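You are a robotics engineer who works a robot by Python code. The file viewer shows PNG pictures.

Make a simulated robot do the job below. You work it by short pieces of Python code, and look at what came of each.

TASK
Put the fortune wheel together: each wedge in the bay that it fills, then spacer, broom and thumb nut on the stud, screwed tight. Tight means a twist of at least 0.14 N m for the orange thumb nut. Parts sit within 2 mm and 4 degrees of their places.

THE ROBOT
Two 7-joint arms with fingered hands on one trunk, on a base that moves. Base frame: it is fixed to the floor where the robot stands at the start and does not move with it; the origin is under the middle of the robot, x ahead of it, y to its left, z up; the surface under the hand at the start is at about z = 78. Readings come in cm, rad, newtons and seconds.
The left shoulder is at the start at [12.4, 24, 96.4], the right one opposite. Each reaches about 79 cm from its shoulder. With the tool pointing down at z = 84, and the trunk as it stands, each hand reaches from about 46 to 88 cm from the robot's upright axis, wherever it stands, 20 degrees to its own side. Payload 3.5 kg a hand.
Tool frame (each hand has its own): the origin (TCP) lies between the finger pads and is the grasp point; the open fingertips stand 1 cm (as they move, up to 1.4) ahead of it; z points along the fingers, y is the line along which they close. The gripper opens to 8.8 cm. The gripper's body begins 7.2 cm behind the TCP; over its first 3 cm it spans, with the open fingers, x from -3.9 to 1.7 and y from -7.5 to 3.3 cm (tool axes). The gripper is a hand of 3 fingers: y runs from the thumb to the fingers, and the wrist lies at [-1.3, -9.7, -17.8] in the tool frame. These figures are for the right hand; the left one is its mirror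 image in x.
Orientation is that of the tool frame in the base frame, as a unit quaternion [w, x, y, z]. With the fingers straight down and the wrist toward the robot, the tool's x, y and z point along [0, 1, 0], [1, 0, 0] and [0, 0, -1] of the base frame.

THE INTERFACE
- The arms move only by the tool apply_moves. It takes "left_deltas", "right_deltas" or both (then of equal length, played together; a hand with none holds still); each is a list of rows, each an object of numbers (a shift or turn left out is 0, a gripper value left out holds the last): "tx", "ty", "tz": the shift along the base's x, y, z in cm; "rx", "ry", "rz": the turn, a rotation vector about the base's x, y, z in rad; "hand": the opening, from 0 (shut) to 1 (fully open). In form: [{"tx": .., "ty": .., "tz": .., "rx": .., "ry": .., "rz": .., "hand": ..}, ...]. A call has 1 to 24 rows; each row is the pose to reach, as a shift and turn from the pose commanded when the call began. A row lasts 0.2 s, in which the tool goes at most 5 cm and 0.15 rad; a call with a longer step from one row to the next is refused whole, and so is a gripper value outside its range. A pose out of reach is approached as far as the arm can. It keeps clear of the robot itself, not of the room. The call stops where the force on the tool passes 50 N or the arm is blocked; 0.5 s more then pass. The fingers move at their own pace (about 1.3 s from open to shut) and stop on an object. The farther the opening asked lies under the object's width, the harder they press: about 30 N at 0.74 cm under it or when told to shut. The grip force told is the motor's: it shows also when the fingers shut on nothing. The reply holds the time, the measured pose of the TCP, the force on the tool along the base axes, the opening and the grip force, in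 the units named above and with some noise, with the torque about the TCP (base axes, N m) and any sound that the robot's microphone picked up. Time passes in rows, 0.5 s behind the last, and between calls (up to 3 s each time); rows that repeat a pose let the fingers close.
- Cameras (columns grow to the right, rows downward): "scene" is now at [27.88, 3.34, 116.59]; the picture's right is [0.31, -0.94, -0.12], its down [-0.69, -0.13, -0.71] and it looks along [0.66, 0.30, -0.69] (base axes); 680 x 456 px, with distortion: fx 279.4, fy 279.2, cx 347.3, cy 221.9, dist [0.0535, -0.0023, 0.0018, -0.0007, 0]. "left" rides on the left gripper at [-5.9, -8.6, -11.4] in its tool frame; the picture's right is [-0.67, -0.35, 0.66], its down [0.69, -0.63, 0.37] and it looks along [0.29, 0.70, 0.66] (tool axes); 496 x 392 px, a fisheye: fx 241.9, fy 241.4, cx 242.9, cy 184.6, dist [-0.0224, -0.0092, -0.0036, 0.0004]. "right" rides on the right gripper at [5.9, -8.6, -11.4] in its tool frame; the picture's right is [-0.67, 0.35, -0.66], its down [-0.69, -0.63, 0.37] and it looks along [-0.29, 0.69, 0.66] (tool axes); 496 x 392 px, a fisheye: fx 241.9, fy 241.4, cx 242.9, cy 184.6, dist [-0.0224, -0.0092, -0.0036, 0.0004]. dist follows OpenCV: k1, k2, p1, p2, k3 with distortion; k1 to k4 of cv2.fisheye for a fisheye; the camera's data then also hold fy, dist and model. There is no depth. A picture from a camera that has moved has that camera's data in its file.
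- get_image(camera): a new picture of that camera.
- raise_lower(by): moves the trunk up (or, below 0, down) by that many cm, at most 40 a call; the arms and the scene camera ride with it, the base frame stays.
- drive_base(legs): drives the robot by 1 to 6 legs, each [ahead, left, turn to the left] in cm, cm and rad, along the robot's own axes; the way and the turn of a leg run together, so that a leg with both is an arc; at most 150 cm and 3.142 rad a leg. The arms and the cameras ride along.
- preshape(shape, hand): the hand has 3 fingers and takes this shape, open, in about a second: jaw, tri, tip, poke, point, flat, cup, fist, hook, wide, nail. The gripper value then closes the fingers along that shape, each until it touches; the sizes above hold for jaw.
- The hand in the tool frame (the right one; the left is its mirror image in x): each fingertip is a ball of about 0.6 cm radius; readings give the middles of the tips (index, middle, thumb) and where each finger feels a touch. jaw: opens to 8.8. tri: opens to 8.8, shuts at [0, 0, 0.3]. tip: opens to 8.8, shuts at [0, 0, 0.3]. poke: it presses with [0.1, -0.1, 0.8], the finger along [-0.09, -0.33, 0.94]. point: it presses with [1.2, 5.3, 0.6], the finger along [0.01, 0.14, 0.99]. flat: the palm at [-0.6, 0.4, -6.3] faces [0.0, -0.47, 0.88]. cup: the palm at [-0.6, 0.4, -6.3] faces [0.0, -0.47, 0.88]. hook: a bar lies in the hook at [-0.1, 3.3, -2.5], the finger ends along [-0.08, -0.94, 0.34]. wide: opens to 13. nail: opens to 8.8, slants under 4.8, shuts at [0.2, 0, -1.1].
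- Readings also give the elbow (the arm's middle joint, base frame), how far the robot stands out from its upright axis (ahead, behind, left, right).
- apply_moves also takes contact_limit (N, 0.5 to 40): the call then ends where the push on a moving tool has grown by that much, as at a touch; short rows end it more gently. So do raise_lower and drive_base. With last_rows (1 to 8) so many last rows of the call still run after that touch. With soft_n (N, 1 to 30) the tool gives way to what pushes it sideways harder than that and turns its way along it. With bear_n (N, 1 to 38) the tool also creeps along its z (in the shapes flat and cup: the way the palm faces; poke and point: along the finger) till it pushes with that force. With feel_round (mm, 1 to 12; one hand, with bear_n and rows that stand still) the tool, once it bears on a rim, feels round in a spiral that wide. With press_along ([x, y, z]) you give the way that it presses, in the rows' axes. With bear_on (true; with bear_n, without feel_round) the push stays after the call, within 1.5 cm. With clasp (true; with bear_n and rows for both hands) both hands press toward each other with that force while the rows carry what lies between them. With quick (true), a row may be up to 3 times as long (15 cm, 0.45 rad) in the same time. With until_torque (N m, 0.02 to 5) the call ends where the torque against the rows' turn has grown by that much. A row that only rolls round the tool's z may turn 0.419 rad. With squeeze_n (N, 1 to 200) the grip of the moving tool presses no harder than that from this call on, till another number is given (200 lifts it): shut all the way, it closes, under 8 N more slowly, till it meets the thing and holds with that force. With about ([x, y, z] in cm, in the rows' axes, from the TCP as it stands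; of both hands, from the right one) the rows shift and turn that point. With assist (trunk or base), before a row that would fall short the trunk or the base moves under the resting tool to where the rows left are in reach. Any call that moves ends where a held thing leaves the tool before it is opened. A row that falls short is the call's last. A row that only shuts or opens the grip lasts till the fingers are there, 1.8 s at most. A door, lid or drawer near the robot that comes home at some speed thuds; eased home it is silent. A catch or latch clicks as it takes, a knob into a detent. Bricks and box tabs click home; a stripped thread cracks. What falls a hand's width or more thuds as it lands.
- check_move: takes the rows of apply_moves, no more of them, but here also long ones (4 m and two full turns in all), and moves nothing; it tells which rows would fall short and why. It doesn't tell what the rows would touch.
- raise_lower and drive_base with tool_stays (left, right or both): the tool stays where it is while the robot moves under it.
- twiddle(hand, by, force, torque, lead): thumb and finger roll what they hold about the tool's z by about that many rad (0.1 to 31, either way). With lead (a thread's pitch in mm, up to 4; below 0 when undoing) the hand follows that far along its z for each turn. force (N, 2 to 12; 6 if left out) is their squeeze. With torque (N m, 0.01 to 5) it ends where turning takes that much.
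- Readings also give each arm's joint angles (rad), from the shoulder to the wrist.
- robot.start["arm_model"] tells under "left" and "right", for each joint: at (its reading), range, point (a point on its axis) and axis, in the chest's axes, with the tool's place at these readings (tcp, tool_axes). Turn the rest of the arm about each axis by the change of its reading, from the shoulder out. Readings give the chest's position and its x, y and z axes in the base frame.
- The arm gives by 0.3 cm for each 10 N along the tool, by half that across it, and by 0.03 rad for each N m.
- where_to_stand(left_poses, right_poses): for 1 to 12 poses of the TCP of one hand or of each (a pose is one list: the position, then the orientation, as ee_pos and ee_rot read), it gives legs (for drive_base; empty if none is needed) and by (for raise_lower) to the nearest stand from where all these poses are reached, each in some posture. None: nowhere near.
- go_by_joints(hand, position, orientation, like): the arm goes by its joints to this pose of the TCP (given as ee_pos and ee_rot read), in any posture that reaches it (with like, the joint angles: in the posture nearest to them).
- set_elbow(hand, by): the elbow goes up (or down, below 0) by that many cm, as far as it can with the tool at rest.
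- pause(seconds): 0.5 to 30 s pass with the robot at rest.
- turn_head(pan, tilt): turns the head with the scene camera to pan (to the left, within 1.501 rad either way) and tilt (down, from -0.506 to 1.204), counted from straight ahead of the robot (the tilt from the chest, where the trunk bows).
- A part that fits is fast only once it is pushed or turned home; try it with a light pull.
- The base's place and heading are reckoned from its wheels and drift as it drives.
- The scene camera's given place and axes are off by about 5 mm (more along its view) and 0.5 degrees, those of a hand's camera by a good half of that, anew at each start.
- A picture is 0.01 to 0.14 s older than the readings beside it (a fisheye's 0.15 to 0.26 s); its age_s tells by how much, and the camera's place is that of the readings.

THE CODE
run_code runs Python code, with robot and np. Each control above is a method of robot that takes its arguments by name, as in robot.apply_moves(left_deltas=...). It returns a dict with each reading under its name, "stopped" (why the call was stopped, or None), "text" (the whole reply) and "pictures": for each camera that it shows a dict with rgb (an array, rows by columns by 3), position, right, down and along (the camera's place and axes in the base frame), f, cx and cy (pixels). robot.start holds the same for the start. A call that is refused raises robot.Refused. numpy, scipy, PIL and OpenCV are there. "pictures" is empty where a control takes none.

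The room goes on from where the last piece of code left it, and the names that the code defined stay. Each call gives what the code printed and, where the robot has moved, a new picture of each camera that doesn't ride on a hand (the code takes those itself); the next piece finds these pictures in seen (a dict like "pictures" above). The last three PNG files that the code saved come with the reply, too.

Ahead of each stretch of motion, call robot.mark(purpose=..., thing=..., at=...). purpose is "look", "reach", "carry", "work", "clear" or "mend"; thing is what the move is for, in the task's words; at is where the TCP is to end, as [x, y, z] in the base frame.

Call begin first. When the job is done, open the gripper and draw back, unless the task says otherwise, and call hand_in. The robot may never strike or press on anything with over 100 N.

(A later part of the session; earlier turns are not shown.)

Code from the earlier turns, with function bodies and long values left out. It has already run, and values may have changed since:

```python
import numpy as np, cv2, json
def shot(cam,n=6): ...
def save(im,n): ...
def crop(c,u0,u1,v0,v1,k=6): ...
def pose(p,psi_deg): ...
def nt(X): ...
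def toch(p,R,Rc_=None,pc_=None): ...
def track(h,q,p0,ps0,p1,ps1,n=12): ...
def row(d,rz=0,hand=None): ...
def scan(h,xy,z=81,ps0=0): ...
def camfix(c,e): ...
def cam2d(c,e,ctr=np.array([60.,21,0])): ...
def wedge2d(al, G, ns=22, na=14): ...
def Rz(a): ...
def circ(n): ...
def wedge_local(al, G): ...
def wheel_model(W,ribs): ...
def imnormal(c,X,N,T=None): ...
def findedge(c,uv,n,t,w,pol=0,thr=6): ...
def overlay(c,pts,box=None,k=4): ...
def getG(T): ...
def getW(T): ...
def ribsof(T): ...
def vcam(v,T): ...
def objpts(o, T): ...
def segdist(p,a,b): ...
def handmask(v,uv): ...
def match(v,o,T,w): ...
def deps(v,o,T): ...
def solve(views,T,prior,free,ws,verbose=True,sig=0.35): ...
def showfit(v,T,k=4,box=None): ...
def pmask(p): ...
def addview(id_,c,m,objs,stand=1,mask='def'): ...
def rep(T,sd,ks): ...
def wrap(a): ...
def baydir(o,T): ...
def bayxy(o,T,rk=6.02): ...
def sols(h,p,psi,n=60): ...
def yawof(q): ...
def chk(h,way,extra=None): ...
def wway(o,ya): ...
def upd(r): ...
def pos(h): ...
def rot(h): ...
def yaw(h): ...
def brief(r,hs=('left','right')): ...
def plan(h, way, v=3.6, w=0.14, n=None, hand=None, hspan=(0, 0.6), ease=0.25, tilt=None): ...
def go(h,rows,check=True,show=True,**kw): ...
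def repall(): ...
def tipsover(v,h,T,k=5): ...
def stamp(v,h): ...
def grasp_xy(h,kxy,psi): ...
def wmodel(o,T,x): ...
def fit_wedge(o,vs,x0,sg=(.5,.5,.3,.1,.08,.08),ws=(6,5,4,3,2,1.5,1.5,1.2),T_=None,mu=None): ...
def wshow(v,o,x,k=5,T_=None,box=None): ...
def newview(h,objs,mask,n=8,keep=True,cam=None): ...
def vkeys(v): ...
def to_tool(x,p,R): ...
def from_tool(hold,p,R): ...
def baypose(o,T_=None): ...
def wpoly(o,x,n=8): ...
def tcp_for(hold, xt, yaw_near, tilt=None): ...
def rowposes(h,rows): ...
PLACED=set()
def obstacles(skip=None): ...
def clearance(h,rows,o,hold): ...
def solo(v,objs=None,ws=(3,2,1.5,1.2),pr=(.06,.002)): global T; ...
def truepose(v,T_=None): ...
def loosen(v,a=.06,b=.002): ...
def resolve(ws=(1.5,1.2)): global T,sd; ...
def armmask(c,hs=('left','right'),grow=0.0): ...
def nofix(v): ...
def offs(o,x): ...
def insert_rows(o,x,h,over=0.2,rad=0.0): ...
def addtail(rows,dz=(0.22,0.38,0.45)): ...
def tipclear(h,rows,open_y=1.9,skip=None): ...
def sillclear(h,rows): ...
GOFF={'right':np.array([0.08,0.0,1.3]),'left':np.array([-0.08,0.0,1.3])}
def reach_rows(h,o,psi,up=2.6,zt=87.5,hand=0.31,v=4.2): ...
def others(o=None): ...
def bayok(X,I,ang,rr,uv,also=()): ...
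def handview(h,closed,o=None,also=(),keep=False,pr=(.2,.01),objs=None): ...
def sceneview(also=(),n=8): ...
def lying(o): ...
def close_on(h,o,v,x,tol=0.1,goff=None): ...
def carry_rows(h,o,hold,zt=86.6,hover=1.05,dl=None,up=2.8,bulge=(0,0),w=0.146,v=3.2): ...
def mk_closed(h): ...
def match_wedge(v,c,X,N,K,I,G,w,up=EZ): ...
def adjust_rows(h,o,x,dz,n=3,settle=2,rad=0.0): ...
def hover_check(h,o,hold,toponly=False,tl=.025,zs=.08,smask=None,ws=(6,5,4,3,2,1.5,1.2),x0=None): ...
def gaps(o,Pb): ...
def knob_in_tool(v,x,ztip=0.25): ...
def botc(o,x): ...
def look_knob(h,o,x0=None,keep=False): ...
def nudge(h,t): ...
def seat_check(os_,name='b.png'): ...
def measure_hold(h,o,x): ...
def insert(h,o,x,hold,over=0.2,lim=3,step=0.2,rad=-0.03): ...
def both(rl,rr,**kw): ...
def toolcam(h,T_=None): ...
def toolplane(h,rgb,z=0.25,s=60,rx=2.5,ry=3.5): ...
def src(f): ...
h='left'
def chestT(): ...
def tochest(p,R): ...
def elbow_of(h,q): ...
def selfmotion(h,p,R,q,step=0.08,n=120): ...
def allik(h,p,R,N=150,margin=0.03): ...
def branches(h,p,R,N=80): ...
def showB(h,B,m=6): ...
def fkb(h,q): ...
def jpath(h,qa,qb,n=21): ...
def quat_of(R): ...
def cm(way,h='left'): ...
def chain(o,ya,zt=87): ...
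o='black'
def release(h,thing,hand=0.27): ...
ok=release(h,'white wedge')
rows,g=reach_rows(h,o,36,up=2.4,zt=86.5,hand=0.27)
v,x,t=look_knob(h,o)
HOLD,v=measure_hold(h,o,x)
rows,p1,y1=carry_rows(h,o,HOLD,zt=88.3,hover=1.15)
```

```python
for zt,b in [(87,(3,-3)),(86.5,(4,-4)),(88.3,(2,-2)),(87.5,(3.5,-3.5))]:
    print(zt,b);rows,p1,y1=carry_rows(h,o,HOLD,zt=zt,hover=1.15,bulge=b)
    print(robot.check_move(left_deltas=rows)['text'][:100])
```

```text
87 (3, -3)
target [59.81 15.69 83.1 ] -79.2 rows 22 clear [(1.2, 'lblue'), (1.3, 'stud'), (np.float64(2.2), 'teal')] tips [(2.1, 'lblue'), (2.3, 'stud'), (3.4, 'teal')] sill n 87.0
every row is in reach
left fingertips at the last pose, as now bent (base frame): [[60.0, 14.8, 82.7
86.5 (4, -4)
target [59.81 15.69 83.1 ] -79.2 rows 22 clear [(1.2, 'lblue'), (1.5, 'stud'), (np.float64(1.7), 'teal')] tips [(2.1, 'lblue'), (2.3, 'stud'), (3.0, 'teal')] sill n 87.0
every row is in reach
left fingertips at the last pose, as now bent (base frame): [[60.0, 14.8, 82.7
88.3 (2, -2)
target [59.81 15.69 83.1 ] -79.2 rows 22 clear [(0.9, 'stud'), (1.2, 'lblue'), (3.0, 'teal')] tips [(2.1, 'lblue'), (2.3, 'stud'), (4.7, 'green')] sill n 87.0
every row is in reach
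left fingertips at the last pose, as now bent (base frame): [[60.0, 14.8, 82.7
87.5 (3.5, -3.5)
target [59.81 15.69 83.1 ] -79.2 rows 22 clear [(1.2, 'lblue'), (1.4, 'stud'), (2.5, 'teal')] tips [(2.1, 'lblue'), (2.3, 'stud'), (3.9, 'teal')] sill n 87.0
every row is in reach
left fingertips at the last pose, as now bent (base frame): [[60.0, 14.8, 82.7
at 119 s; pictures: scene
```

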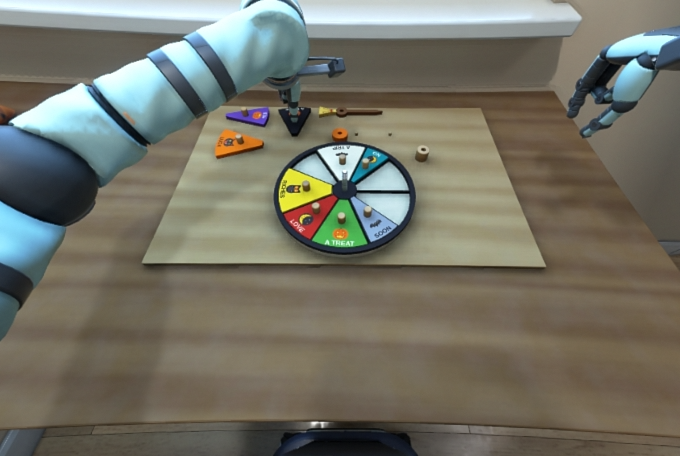

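```python
rows,p1,y1=carry_rows(h,o,HOLD,zt=87.3,hover=1.15,bulge=(3.5,-3.5))
robot.mark(purpose='carry',thing='black wedge',at=np.round(p1,2).tolist())
r=go(h,rows)
if r is not None and np.linalg.norm(pos(h)-p1)<1:
    x,xa,vh,vs=hover_check(h,o,HOLD,tl=0.035)
    print(np.round(gaps(o,botc(o,x)),2))
```

```text
target [59.81 15.69 83.1 ] -79.2 rows 22 clear [(1.2, 'lblue'), (1.4, 'stud'), (2.4, 'teal')] tips [(2.1, 'lblue'), (2.3, 'stud'), (3.7, 'teal')] sill n 87.0
t 124.0 stopped: None
left [59.8, 15.51, 82.99] yaw -79.33 zaxis [-4.0, -2.0] F [-0.1, -0.4, -1.1] M [0.03, -0.01, 0.01] w 0.67 gf 6.2
   tips [[-0.12, 0.78, 0.38], [0.76, -0.13, -4.91], [0.03, -1.22, 0.22]] q [1.567, 0.524, -0.742, 1.538, 2.056, -1.703, 0.035] elbow [39.58, 43.54, 90.36]
   > left_touch: [[-0.02, 0.39, 0.43], -, [0.01, -0.64, 0.13]]
   > left joints allow a turn about the tool's z of: [1.047, -2.618]
   base [6.7, 4.12, 0.312] chest [14.79, 6.63, 98.37]
l78 view fix [-0.09  0.03  0.06  0.2   0.06 -0.05] n 155 med 0.18
   hand at picture minus reading [ 0.08 -0.06  0.01]
s79 view fix [ 0.    0.01 -0.02 -0.02  0.07 -0.01] n 143 med 0.09
black knob foot [59.81 15.73 81.71] dir -92.06 tilt 1.4 0.7 sd [0.04, 0.043, 0.065] [0.72, 0.96, 1.46] n 44 med 0.13
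  vs bay: radial 0.08 tangential 0.12 height 1.03 angle 0.27
   in tool [-0.01 -0.29  1.29]
black knob foot [59.82 15.72 81.7 ] dir -92.11 tilt 1.3 0.5 sd [0.037, 0.034, 0.056] [0.69, 0.92, 1.39] n 92 med 0.23
  vs bay: radial 0.09 tangential 0.13 height 1.02 angle 0.22
   corner heights [0.97 0.92 0.9  1.1  1.11]
[[ 0.25  6.29 10.4   0.97]
 [ 3.58  3.33 10.43  0.92]
 [ 6.54 -0.01 10.46  0.9 ]
 [ 1.22  0.03  2.22  1.1 ]
 [ 0.23  1.03  2.18  1.11]]
at 124 s; pictures: scene, a.png, b.png
```

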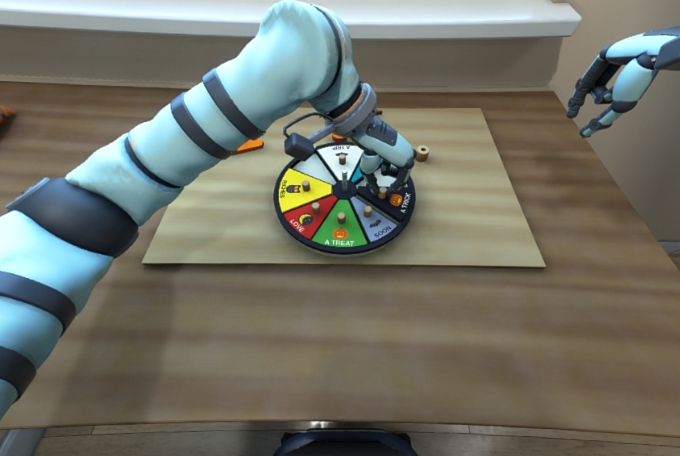

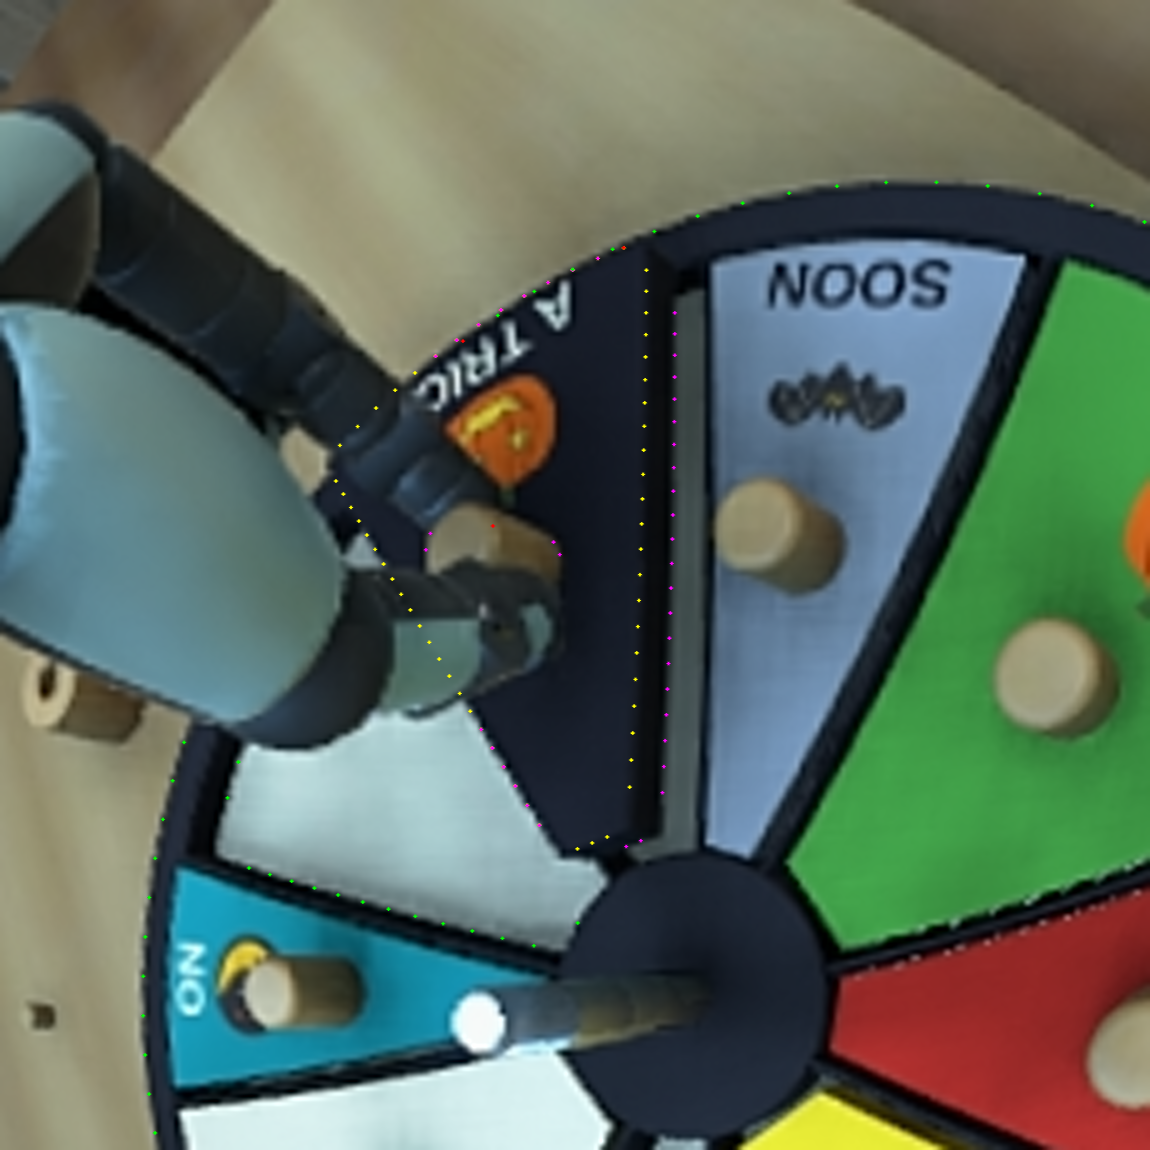

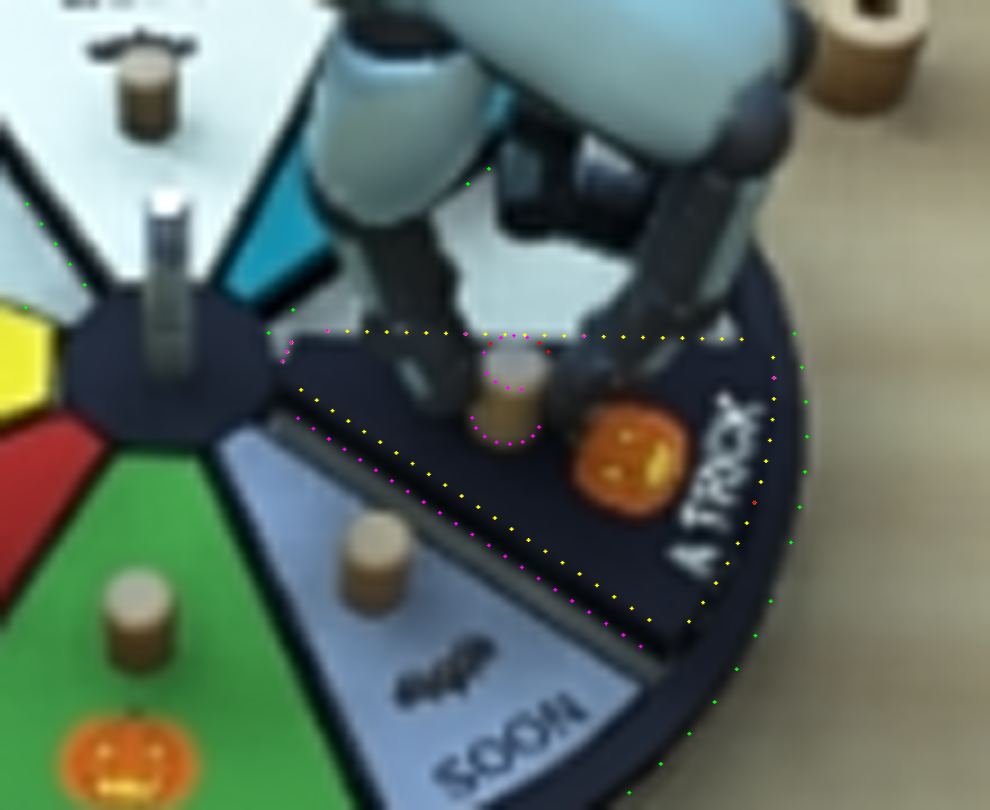

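```python
HOLD=to_tool(x,*truepose(vh))
robot.mark(purpose='carry',thing='black wedge',at=np.round(pos(h)-[0.1,-0.1,1.05],2).tolist())
out=insert(h,o,x,HOLD,rad=-0.02)
```

```text
t 126.1 stopped: None
left [59.74, 15.55, 82.09] yaw -79.33 zaxis [-4.0, -2.0] F [-0.5, -0.6, 0.8] M [-0.02, 0.0, -0.02] w 0.52 gf 5.6
   tips [[-0.12, 0.78, 0.38], [0.76, -0.13, -4.91], [-0.09, -1.22, 0.38]] q [1.546, 0.518, -0.745, 1.541, 2.037, -1.691, 0.019] elbow [39.14, 43.77, 89.48]
   > left_touch: [[0.01, 0.39, 0.37], -, [-0.06, -0.81, 0.31]]
   > left joints allow a turn about the tool's z of: [1.047, -2.618]
   base [6.7, 4.12, 0.312] chest [14.76, 6.63, 98.37]
went down 0.90 of 1.02
l80 view fix [ 0.01  0.   -0.15  0.28  0.09 -0.11] n 158 med 0.20
   hand at picture minus reading [-0.1   0.07  0.1 ]
s81 view fix [ 0.01  0.01 -0.02 -0.02  0.07 -0.01] n 139 med 0.09
black knob foot [59.67 16.03 80.87] dir -92.65 tilt 2.1 0.1 sd [0.082, 0.095, 0.082] [1.72, 1.24, 1.56] n 18 med 0.27
  vs bay: radial -0.22 tangential -0.03 height 0.19 angle -0.32
   in tool [ 0.11 -0.41  1.31]
black knob foot [59.69 16.02 80.84] dir -92.61 tilt 2.2 -0.1 sd [0.072, 0.048, 0.066] [1.36, 1.14, 1.4] n 46 med 0.33
  vs bay: radial -0.20 tangential -0.01 height 0.16 angle -0.29
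   corner heights [ 0.01 -0.01  0.01  0.31  0.31]
[[-0.02  6.34 10.14  0.01]
 [ 3.32  3.39 10.13 -0.01]
 [ 6.29  0.05 10.15  0.01]
 [ 1.03  0.02  1.91  0.31]
 [ 0.03  1.02  1.91  0.31]]
at 126 s; pictures: scene, a.png, b.png
```

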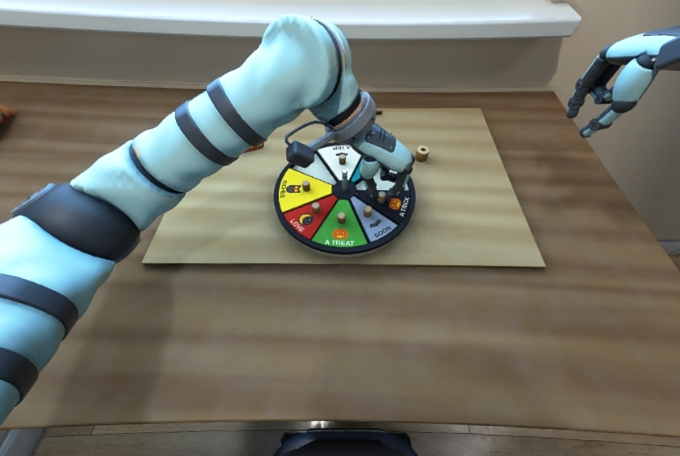

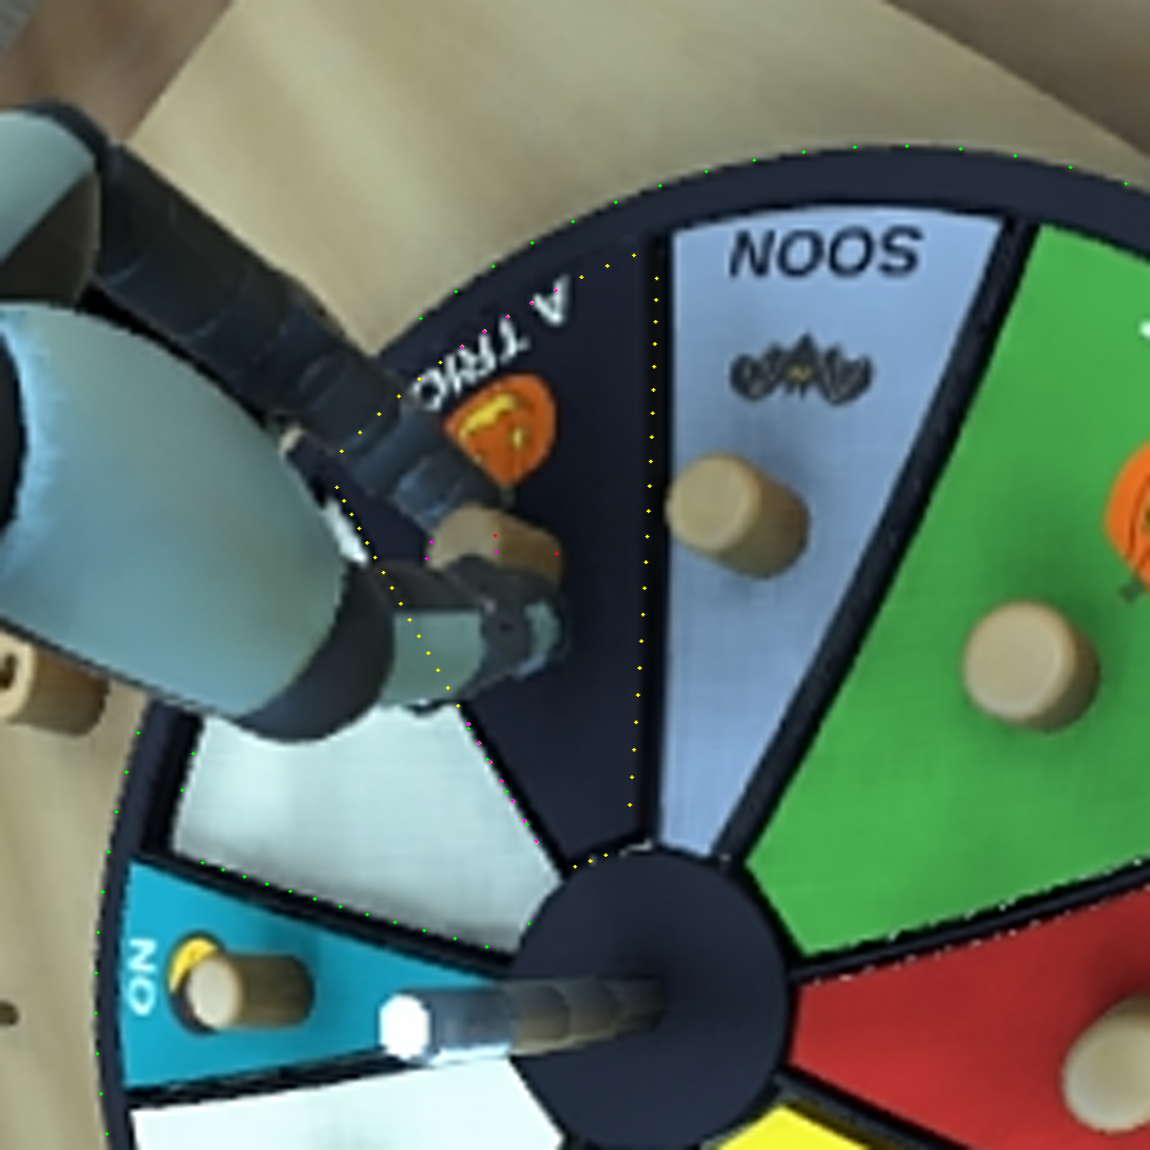

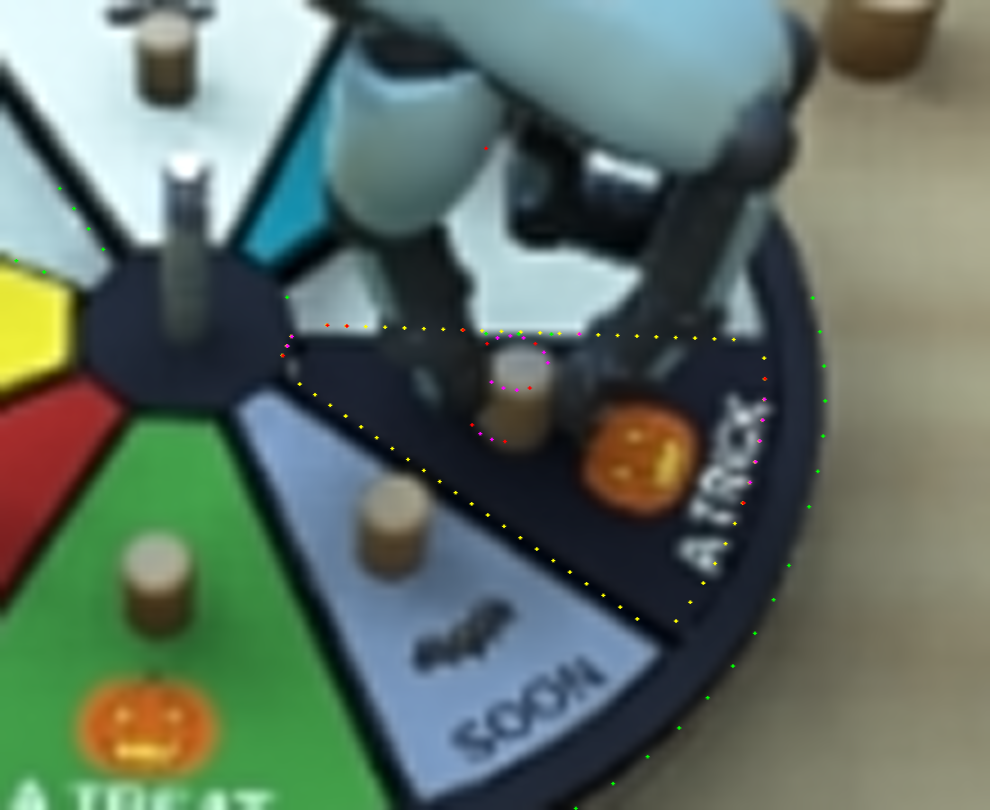

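```python
vh=out[2] if len(out)>2 else None
xa=from_tool(HOLD,*truepose(vh));offs(o,xa);G_=gaps(o,botc(o,xa));print(np.round(G_,2))
if G_[:,3].max()<0.4:
    ok=release(h,'black wedge',0.29)
    cl=shot('left',4);save(crop(cl,130,400,110,380,4),'a.png')
```

```text
vs bay: radial -0.07 tangential -0.12 height 0.20 angle 0.21
[[-0.04  6.48 10.33  0.15]
 [ 3.29  3.51 10.27  0.11]
 [ 6.25  0.18 10.23  0.08]
 [ 0.94  0.21  2.01  0.28]
 [-0.06  1.21  2.09  0.29]]
opened 2.3 [[0.04, 1.91, 0.35], [0.65, -0.22, -4.21], [0.0, -2.09, 0.32]] [] None
at 128 s; pictures: scene, a.png
```

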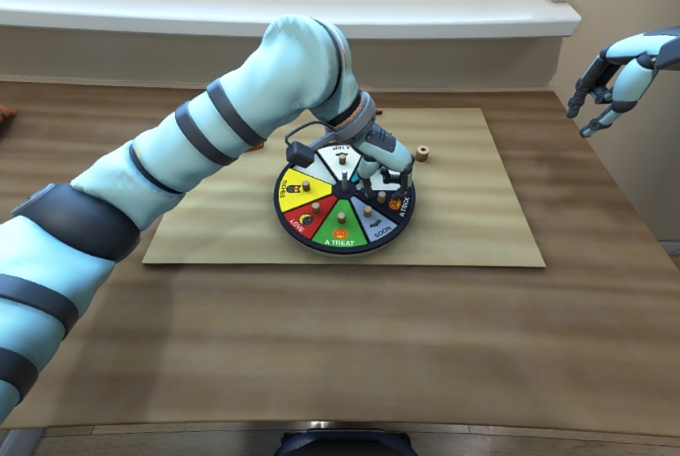

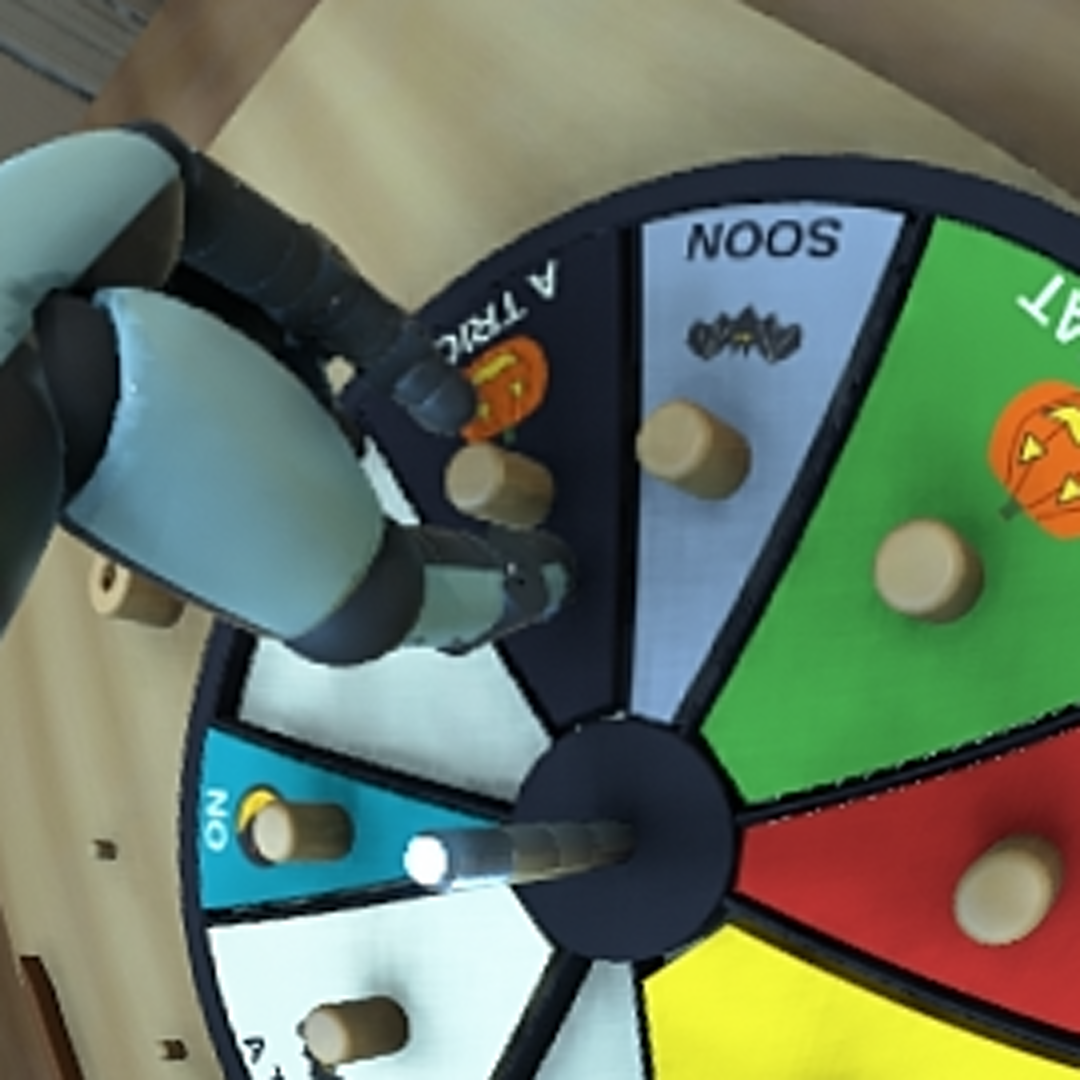

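```python
vh=handview(h,False,'black');vs=sceneview(also=('black',))
xb=fit_wedge('black',[vh,vs],baypose('black'),sg=(0.15,0.15,0.15,0.03,0.03,0.03),ws=(2.5,2,1.5,1.2));offs('black',xb)
im=wshow(vh,'black',baypose('black'));save(np.clip((im/255.)**0.6*255,0,255),'a.png')
PLACED.add('black')
up0=[(pos('left')+[0,0,5],yaw('left'))]
for ya in (-48,-44,-40,-36,-32):
    print('purple',ya,cm(up0+chain('purple',ya))[:170])
for ya in (85,95,105):
    print('purple+orange',ya,cm(up0+chain('purple',-40)+chain('orange',ya))[:170])
```

```text
l82 view fix [-0.01  0.   -0.16  0.25  0.15 -0.16] n 139 med 0.19
   hand at picture minus reading [-0.1   0.07  0.1 ]
s83 view fix [ 0.    0.01 -0.02 -0.02  0.07 -0.01] n 139 med 0.09
black knob foot [59.81 15.75 80.66] dir -92.19 tilt 0.5 -1.0 sd [0.044, 0.04, 0.072] [0.68, 1.09, 1.28] n 97 med 0.30
  vs bay: radial 0.07 tangential 0.12 height -0.03 angle 0.14
purple -48 left hand would fall short: row 2, 3, 4 (row 2: the arm is stretched; short by 1.4 cm and 0.017 rad; another posture of the arm reaches the last pose; with assist the rob
purple -44 every row is in reach
purple -40 every row is in reach
purple -36 every row is in reach
purple -32 left hand would fall short: row 8 (row 8: joint 5, 7 at its end (1 is at the shoulder); short by 1.0 cm and 0.017 rad; another posture of the arm reaches the last pose; w
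purple+orange 85 every row is in reach
purple+orange 95 every row is in reach
purple+orange 105 every row is in reach
at 128 s; pictures: scene, a.png
```

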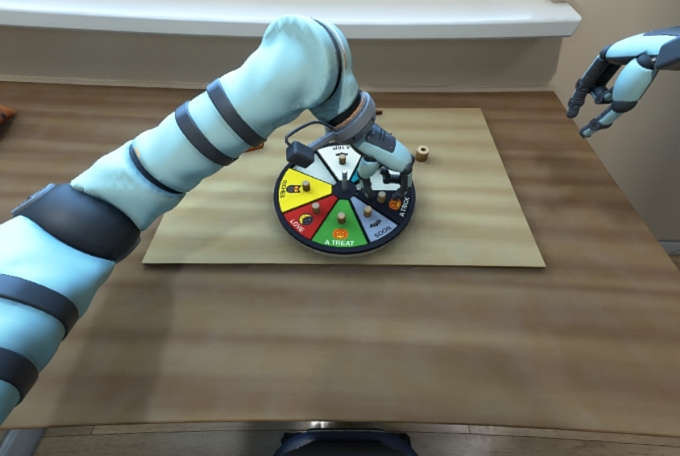

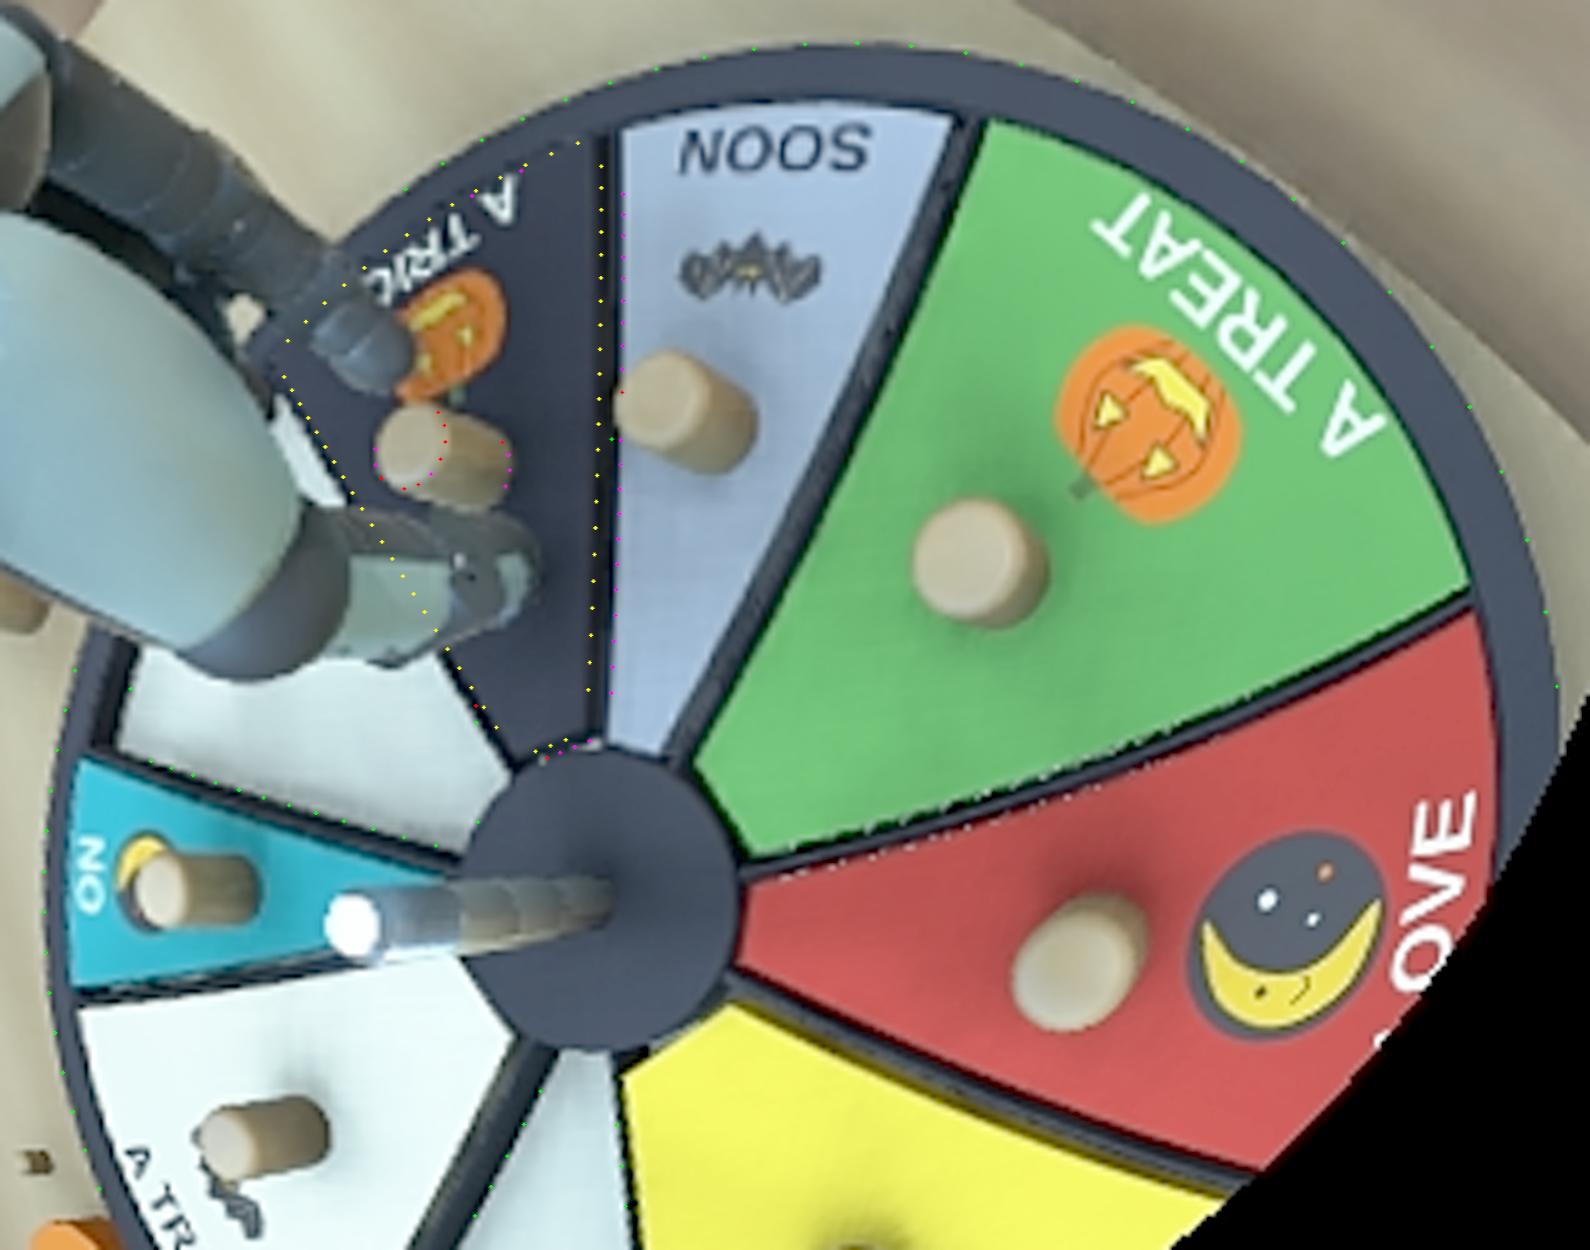

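```python
o='purple'
def reach(h,o,psi,**kw):
    g0=GOFF[h].copy();GOFF[h]=g0+[0,0,0.15]
    try: rows,g=reach_rows(h,o,psi,hand=0.27,**kw)
    finally: GOFF[h]=g0
    return rows,g
rows,g=reach(h,o,-38,up=3.4,zt=88)
tc=tipclear(h,rows);print(tc)
if min(c for c,n in tc if n=='stud')>=1.0 if any(n=='stud' for c,n in tc) else True:
    robot.mark(purpose='reach',thing='purple wedge',at=np.round(g,2).tolist())
    r=go(h,rows)
    if r is not None: v,x,t=look_knob(h,o)
```

```text
grasp [72.88 47.02 80.86] rows 16 tips [(0.5, 'purple'), (0.6, 'black'), (1.1, 'stud')] sill n 87.1
[(0.5, 'purple'), (0.6, 'black'), (1.1, 'stud')]
t 131.6 stopped: None
left [72.88, 47.02, 80.58] yaw -38.41 zaxis [-1.0, -3.0] F [0.3, 0.2, 0.3] M [0.03, -0.02, 0.01] w 2.1 gf 0.0
   tips [[-0.03, 1.8, 0.4], [0.71, -0.32, -4.02], [0.01, -1.88, 0.24]] q [1.637, 0.7, -0.583, 0.665, 1.911, -1.578, -0.347] elbow [37.73, 47.8, 94.49]
   > left joints allow a turn about the tool's z of: [0.0, -2.269]
   base [6.7, 4.12, 0.312] chest [14.79, 6.91, 98.22]
l84 view fix [-0.16 -0.01  0.1   0.07  0.04 -0.01] n 250 med 0.18
   hand at picture minus reading [0.18 0.01 0.03]
purple knob foot [72.93 47.   79.49] dir -72.31 tilt -0.0 -0.0 sd [0.02, 0.022, 0.019] [0.38, 0.11, 0.11] n 60 med 0.15
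   knob in tool [-0.1  -0.08  1.13] want [0.02 0.05 1.22]
at 132 s; pictures: scene, a.png
```

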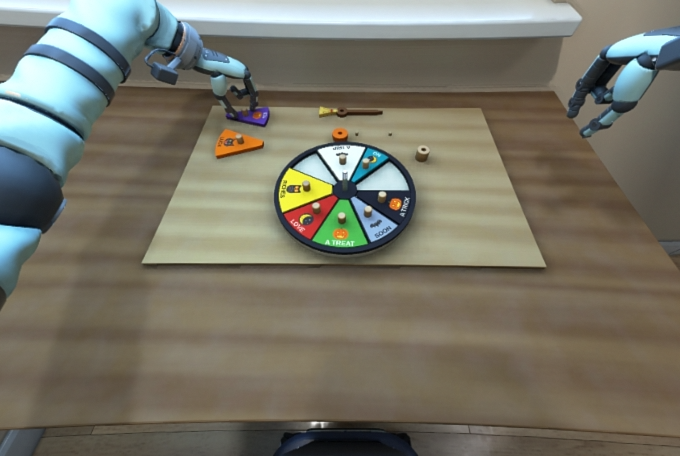

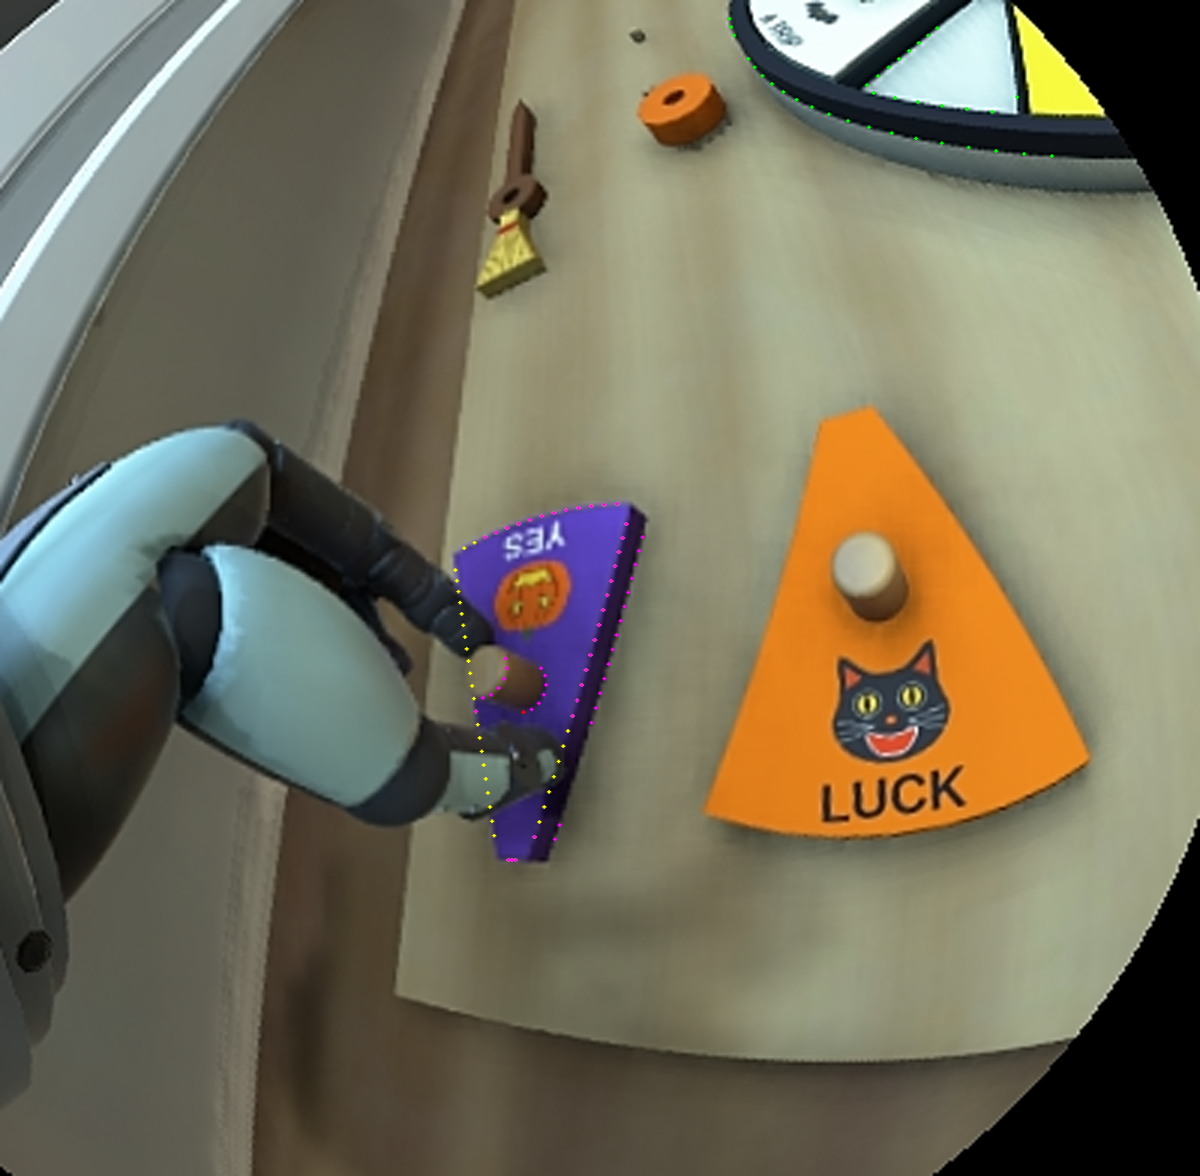

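```python
vPu=v
d=rot(h)@np.array([-0.13,-0.03,-0.06])
D=dict(tx=float(d[0]),ty=float(d[1]),tz=float(d[2]))
robot.mark(purpose='reach',thing='purple wedge',at=(pos(h)+d).round(2).tolist())
r=go(h,[D,dict(D,hand=0.0)],squeeze_n=6)
HOLD,v=measure_hold(h,o,x)
for zt,b in [(86,(0,0)),(86,(-1,2))]:
    rows,p1,y1=carry_rows(h,o,HOLD,zt=zt,hover=1.15,bulge=b)
    print(len(rows), robot.check_move(left_deltas=rows[:24])['text'][:200])
```

```text
t 133.1 stopped: None
left [72.83, 47.0, 80.6] yaw -38.41 zaxis [-1.0, -3.0] F [-0.4, 0.9, -0.2] M [-0.02, 0.01, -0.04] w 0.74 gf 6.3
   tips [[-0.09, 0.8, 0.5], [0.76, -0.35, -4.4], [-0.08, -1.12, 0.22]] q [1.634, 0.703, -0.583, 0.672, 1.911, -1.578, -0.342] elbow [37.75, 47.84, 94.51]
   > left_touch: [[-0.12, 0.54, 0.44], -, [-0.16, -0.7, 0.26]]
   > left joints allow a turn about the tool's z of: [0.0, -2.269]
   base [6.7, 4.12, 0.312] chest [14.8, 6.92, 98.22]
l85 view fix [-0.04 -0.13  0.07  0.02  0.04  0.05] n 196 med 0.19
   hand at picture minus reading [ 0.09 -0.13  0.03]
purple knob foot [72.69 47.21 79.49] dir -70.14 tilt -0.0 -0.0 sd [0.018, 0.022, 0.019] [0.3, 0.22, 0.22] n 73 med 0.19
in tool [ 0.12 -0.39  1.14]
target [62.65 27.61 82.97] 95.7 rows 23 clear [(1.7, 'stud'), (2.2, 'white'), (2.4, 'yellow')] tips [(2.4, 'white'), (3.0, 'stud'), (3.2, 'yellow')] sill n 87.0
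23 every row is in reach
left fingertips at the last pose, as now bent (base frame): [[62.7, 28.5, 82.7], [62.0, 27.3, 87.5], [62.8, 26.6, 82.9]]
target [62.65 27.61 82.97] 95.7 rows 23 clear [(1.7, 'stud'), (2.2, 'white'), (2.2, 'yellow')] tips [(2.4, 'white'), (3.0, 'stud'), (3.2, 'yellow')] sill n 87.0
23 every row is in reach
left fingertips at the last pose, as now bent (base frame): [[62.7, 28.5, 82.7], [62.0, 27.3, 87.5], [62.8, 26.6, 82.9]]
at 133 s; pictures: scene, a.png
```

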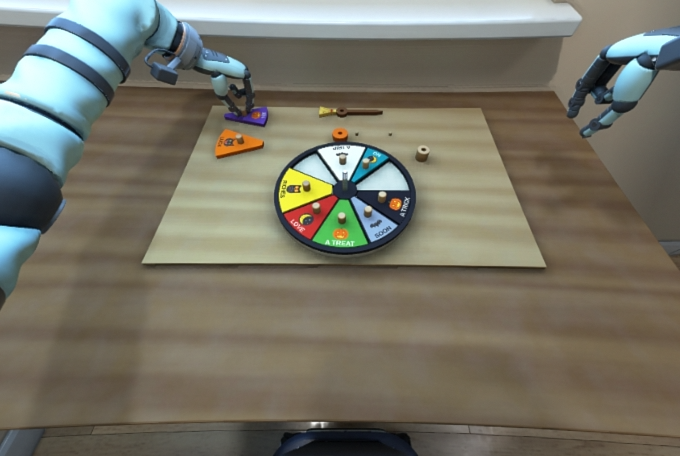

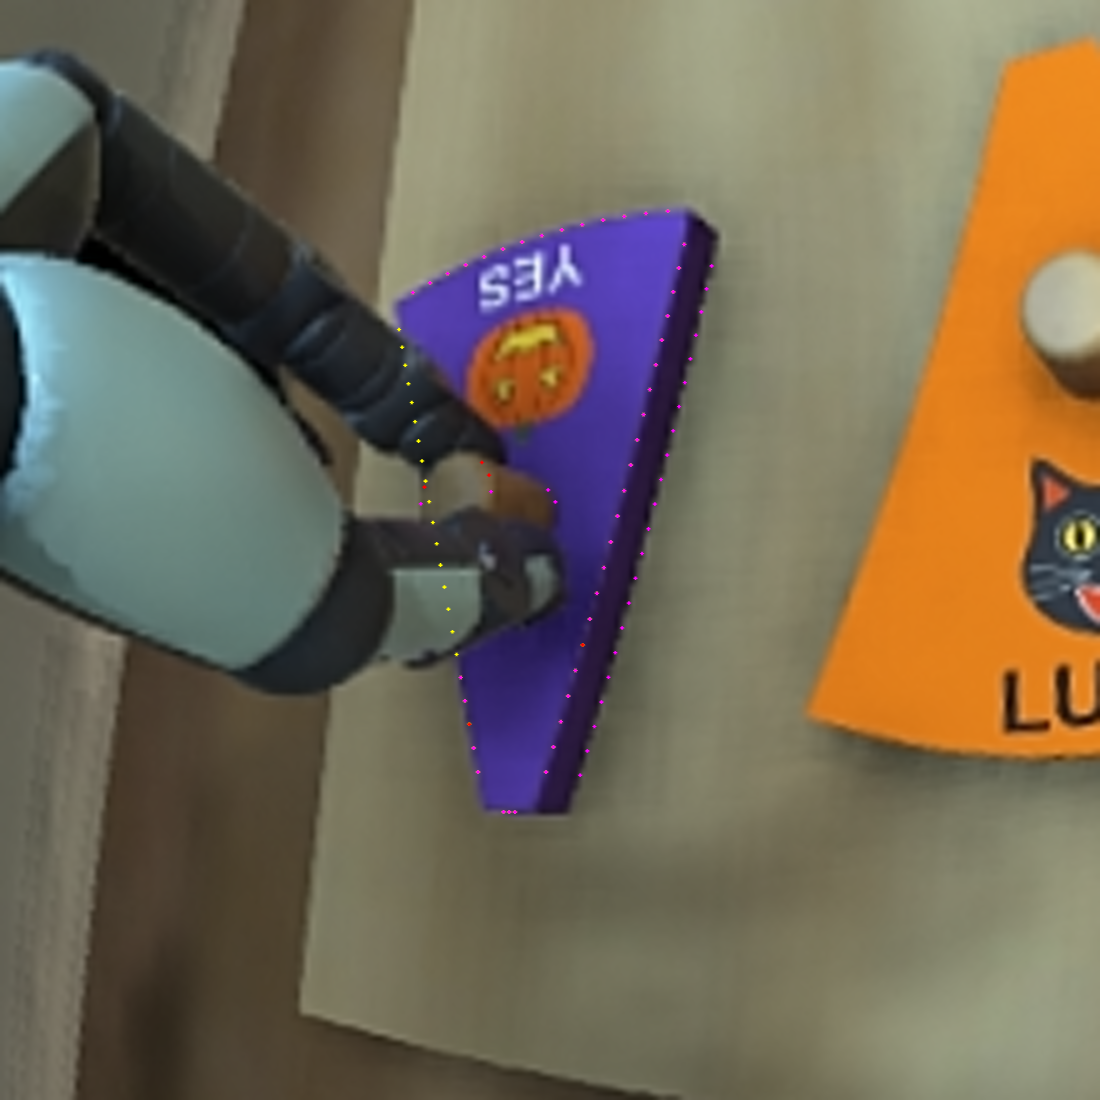

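```python
rows,p1,y1=carry_rows(h,o,HOLD,zt=86,hover=1.2,bulge=(0,0))
robot.mark(purpose='carry',thing='purple wedge',at=np.round(p1,2).tolist())
r=go(h,rows)
if r is not None and np.linalg.norm(pos(h)-p1)<1:
    x,xa,vh,vs=hover_check(h,o,HOLD,tl=0.035)
    print(np.round(gaps(o,botc(o,x)),2))
```

```text
target [62.65 27.61 83.02] 95.7 rows 23 clear [(1.7, 'stud'), (2.2, 'white'), (2.4, 'yellow')] tips [(2.4, 'white'), (3.0, 'stud'), (3.2, 'yellow')] sill n 87.0
t 138.8 stopped: None
left [62.64, 27.64, 83.19] yaw 95.84 zaxis [-0.0, 2.0] F [0.0, 0.3, 0.8] M [0.0, 0.0, -0.03] w 0.74 gf 6.0
   tips [[-0.01, 0.77, 0.32], [0.67, -0.36, -4.83], [-0.08, -1.12, 0.22]] q [2.51, 0.374, -2.197, 1.281, 2.609, -1.845, 3.021] elbow [39.68, 31.75, 113.49]
   > left_touch: [[-0.13, 0.43, 0.21], -, [0.11, -0.64, 0.18]]
   > left joints allow a turn about the tool's z of: [3.84, -0.175]
   base [6.7, 4.12, 0.312] chest [14.83, 6.61, 98.31]
l86 view fix [-0.    0.1  -0.02  0.23 -0.15  0.05] n 248 med 0.19
   hand at picture minus reading [-0.06 -0.05  0.01]
s87 view fix [ 0.02  0.01 -0.02 -0.01  0.06  0.02] n 220 med 0.08
purple knob foot [62.66 27.4  82.03] dir 64.53 tilt -0.6 0.7 sd [0.04, 0.045, 0.059] [0.83, 0.77, 1.24] n 70 med 0.18
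  vs bay: radial 0.22 tangential 0.00 height 1.35 angle 0.47
   in tool [-0.05 -0.2   1.16]
purple knob foot [62.69 27.4  82.08] dir 65.22 tilt -1.0 1.7 sd [0.018, 0.029, 0.022] [0.38, 0.5, 0.78] n 144 med 0.18
  vs bay: radial 0.24 tangential -0.03 height 1.39 angle 1.16
   corner heights [1.23 1.27 1.33 1.51 1.5 ]
[[ 0.25  5.38 10.6   1.23]
 [ 2.97  2.83 10.57  1.27]
 [ 5.47  0.09 10.53  1.33]
 [ 0.82  0.27  2.29  1.52]
 [ 0.08  1.02  2.34  1.5 ]]
at 139 s; pictures: scene, a.png, b.png
```

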